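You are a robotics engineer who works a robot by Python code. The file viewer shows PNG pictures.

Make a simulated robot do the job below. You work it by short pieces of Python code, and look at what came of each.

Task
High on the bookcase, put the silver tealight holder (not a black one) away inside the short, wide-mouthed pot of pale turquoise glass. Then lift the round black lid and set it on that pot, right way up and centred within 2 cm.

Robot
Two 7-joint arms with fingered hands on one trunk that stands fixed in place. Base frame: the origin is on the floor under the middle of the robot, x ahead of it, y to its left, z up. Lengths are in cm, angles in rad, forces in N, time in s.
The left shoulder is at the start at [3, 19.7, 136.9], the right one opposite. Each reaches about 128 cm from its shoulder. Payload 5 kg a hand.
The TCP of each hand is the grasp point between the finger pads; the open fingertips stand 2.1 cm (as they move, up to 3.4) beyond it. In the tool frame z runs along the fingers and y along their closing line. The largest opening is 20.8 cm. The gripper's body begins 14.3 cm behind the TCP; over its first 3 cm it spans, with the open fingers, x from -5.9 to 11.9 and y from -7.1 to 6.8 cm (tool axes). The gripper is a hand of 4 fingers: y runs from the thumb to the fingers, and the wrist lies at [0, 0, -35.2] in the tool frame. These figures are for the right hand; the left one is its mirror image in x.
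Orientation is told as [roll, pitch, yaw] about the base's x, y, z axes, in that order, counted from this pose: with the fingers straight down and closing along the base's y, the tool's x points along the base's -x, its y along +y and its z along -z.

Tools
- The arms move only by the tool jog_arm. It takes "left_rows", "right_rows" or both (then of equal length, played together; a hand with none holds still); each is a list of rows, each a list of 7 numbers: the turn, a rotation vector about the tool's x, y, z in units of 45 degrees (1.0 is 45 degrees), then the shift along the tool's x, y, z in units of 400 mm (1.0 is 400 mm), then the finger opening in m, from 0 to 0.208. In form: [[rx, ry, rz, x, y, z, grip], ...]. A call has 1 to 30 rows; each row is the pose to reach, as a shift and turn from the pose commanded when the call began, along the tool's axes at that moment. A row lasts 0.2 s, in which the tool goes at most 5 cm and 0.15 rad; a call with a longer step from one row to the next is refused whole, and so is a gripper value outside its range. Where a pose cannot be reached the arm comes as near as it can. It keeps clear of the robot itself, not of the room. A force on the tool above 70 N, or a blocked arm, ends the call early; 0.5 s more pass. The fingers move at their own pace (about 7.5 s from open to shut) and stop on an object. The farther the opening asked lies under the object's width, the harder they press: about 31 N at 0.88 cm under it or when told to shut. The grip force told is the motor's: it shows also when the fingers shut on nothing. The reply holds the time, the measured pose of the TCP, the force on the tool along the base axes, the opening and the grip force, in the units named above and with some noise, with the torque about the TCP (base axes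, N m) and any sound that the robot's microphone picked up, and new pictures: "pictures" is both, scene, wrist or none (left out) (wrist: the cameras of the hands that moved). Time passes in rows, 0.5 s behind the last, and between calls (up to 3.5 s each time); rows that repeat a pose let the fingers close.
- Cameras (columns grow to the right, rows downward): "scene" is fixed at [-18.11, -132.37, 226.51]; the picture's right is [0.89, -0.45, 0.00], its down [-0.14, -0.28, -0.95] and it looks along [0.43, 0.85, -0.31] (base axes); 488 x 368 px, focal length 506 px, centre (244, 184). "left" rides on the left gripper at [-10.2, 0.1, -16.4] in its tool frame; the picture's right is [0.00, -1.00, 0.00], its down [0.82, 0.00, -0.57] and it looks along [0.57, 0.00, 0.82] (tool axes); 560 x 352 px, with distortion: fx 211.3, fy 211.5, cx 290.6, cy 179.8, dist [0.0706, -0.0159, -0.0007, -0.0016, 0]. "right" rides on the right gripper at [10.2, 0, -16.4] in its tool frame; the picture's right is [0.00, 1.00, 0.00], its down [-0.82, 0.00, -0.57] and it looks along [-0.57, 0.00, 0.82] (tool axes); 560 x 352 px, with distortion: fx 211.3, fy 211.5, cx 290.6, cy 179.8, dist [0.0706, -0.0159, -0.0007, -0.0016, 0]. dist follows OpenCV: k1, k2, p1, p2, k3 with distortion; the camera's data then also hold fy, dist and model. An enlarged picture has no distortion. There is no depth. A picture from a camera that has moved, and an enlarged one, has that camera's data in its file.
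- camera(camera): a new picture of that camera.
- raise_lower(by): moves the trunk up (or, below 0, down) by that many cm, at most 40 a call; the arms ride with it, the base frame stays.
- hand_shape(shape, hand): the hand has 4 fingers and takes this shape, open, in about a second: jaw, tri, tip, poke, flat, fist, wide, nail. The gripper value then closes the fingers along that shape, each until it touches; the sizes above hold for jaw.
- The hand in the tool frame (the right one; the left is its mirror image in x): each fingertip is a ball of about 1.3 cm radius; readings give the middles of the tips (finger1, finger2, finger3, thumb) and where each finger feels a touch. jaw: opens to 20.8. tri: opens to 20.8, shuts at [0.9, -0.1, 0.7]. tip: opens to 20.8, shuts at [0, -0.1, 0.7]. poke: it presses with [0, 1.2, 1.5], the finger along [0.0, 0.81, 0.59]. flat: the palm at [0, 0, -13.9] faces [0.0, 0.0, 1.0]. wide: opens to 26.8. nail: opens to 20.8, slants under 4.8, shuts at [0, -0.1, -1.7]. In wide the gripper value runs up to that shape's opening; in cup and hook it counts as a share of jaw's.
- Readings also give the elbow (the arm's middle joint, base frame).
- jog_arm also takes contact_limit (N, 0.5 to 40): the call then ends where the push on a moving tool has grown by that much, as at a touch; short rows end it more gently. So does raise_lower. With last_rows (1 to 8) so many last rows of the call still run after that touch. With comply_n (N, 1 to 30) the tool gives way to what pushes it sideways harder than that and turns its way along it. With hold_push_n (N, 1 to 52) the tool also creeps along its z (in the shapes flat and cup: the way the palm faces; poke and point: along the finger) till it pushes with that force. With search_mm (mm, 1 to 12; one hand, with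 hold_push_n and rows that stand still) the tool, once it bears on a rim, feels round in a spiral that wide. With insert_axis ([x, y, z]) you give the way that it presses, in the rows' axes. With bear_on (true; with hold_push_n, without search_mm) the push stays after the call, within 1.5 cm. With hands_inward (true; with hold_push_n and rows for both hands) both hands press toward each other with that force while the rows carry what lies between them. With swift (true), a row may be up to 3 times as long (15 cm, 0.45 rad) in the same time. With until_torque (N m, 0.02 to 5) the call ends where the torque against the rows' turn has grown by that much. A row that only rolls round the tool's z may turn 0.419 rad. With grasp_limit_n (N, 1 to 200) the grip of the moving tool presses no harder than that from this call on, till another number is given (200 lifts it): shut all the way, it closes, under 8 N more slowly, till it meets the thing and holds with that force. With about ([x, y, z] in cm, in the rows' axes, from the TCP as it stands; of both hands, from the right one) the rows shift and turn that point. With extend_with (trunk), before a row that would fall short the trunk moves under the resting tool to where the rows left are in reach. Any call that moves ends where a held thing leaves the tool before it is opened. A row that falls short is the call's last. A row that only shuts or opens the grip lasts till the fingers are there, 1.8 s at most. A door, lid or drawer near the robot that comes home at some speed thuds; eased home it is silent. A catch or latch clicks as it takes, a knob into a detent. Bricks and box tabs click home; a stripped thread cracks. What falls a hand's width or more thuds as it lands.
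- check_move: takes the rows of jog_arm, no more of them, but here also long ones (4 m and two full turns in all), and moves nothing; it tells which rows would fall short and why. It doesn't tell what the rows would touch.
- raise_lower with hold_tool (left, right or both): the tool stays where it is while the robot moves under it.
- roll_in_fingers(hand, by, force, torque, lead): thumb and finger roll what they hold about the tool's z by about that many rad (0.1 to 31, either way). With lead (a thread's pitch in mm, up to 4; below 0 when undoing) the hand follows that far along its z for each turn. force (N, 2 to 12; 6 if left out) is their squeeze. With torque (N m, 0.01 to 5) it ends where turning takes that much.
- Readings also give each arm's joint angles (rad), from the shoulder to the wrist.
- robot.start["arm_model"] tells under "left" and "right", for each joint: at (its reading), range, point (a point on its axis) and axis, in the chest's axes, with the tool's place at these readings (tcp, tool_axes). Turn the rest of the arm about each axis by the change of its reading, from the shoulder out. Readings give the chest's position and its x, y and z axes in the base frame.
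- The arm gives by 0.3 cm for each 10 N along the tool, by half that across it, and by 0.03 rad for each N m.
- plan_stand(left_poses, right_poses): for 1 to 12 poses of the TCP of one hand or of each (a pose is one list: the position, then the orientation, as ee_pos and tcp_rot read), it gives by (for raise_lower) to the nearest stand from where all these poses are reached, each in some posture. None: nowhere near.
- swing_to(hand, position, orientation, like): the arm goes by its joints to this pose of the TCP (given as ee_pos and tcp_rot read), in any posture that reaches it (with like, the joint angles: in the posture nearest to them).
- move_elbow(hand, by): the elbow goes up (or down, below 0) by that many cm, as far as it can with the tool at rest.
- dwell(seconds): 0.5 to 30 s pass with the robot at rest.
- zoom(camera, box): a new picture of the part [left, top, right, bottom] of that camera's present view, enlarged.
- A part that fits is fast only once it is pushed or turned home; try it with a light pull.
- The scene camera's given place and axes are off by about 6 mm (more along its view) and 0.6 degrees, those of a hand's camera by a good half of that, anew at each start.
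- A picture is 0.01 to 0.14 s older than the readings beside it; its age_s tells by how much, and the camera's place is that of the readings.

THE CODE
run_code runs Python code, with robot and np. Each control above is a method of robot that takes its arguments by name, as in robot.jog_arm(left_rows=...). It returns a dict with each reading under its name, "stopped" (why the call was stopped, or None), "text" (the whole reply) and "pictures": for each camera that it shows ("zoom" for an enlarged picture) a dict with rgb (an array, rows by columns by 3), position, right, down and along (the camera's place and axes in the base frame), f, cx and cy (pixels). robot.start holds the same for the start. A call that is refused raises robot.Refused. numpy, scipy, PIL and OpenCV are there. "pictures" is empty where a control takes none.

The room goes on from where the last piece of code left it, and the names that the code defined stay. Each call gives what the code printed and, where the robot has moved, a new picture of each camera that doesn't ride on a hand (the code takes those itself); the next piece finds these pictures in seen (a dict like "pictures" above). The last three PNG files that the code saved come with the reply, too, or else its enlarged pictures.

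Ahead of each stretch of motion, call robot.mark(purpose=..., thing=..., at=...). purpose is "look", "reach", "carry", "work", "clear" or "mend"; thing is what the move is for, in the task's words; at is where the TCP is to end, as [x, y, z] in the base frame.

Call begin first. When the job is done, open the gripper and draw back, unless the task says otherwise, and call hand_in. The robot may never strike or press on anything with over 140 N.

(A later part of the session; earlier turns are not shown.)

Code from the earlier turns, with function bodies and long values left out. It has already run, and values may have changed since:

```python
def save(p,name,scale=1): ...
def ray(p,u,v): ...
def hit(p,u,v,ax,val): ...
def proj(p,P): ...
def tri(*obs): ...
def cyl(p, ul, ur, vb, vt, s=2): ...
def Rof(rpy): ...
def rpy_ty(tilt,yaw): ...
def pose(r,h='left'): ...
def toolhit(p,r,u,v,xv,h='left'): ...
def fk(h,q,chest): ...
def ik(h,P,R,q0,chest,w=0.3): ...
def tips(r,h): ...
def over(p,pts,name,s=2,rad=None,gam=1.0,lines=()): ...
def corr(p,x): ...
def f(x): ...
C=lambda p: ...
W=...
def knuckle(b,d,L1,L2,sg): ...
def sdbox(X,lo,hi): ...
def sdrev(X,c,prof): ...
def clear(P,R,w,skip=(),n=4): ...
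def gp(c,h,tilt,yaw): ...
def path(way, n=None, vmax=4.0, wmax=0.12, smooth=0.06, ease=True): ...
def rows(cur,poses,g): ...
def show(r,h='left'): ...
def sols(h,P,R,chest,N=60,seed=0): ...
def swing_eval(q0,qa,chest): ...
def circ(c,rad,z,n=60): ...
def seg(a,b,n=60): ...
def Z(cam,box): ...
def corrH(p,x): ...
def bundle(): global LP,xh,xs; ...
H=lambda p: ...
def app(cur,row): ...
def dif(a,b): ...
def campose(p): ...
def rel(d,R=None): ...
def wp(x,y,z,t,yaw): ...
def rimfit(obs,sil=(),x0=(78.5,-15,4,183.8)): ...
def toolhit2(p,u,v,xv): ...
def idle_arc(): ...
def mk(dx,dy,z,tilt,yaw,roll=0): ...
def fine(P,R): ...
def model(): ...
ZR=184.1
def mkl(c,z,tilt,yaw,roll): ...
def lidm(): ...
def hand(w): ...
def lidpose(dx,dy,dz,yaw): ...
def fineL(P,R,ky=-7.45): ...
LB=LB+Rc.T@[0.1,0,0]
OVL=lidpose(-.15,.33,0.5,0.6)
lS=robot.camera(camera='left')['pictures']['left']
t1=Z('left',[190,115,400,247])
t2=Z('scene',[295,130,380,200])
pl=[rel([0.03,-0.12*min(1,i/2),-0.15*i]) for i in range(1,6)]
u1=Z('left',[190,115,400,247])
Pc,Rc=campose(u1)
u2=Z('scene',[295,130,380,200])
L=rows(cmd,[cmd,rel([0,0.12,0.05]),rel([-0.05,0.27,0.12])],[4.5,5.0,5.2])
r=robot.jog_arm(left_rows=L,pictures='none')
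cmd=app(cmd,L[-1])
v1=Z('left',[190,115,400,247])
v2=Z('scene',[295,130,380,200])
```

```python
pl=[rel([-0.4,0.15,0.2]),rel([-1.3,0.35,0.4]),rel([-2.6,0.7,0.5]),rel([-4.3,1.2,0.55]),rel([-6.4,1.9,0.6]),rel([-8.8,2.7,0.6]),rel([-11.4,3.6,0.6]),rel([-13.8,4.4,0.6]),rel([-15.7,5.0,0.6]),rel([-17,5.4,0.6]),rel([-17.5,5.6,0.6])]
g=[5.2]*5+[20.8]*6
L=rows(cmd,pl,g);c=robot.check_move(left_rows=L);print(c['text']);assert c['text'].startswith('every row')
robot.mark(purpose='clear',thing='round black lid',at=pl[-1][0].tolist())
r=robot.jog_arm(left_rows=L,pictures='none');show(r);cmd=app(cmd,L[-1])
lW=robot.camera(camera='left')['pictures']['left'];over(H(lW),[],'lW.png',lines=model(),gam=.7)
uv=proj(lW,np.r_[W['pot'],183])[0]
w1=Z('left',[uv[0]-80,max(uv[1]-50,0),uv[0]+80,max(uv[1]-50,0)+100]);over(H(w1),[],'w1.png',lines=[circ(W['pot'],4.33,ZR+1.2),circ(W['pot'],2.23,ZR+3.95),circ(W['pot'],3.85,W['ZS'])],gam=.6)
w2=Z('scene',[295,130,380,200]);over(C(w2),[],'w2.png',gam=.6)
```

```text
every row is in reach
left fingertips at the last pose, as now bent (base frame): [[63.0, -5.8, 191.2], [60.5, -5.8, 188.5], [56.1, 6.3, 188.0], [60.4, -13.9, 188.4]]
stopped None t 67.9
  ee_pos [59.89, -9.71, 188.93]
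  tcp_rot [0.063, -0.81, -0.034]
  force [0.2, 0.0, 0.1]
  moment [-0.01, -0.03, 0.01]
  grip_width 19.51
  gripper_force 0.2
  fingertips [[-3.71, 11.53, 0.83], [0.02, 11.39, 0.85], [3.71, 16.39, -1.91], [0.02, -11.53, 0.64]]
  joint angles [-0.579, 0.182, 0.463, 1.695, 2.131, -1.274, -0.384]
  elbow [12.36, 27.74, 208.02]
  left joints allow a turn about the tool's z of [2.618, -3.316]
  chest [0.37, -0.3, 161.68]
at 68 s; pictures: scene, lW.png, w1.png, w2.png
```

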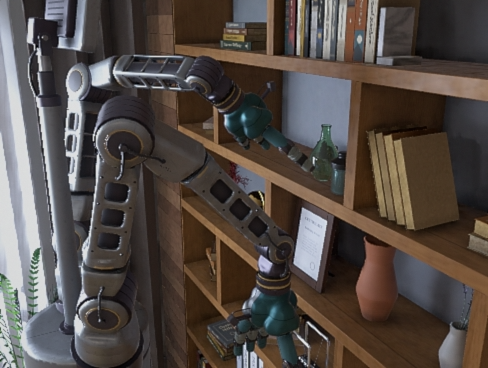

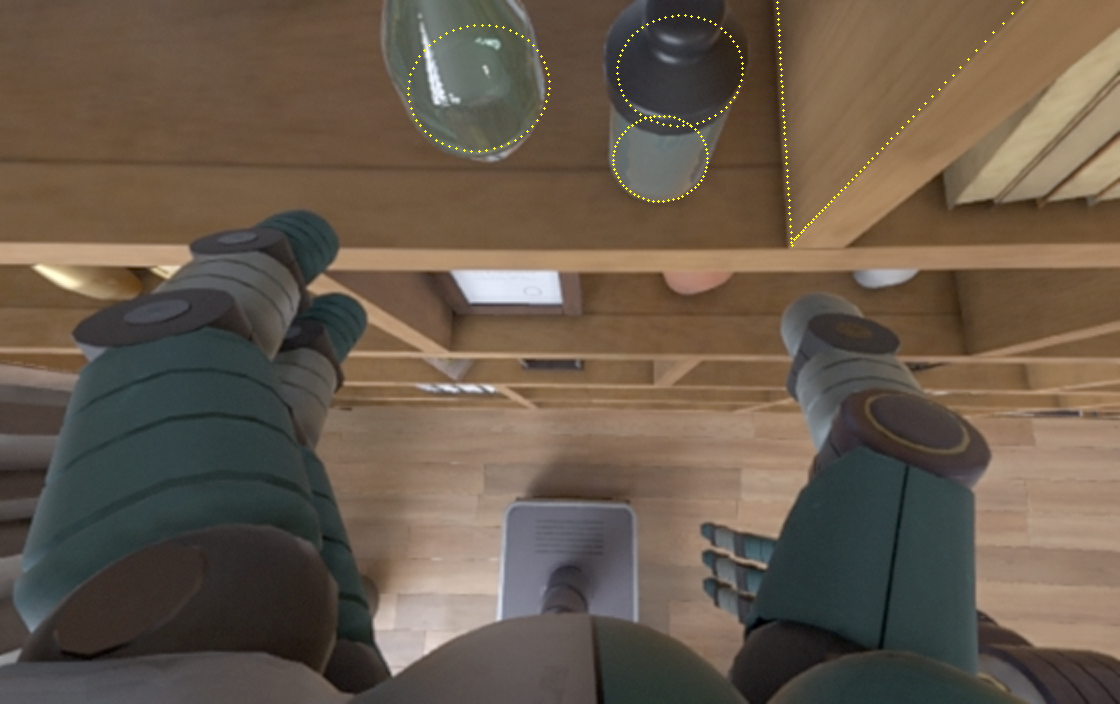

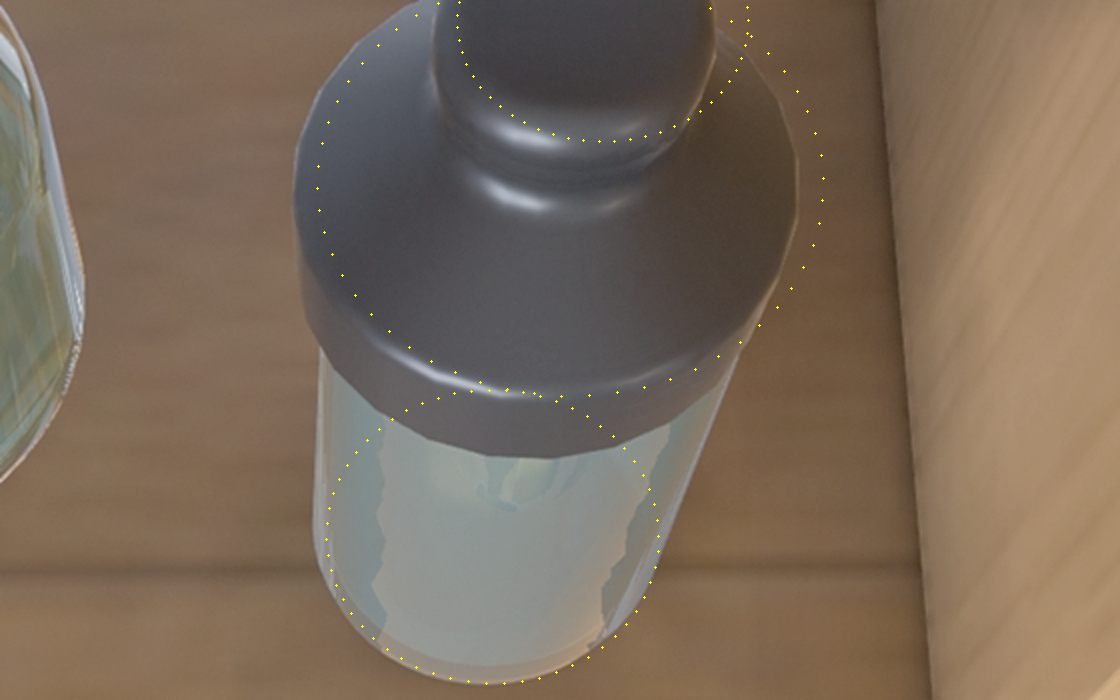

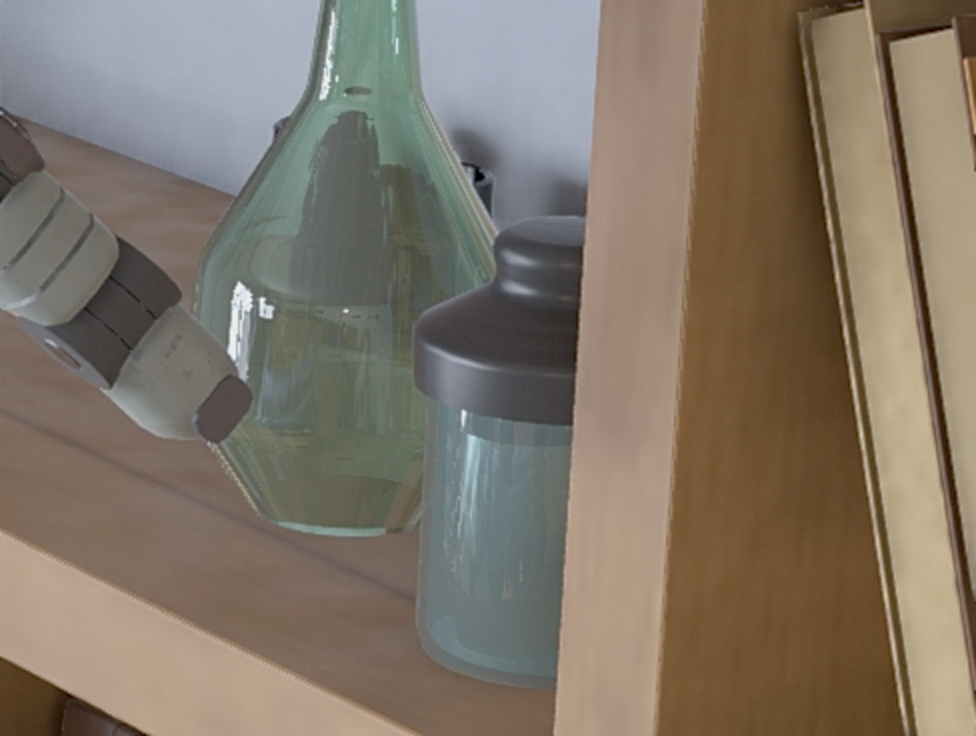

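Request:
hand_in()

```text
Handed in.
```

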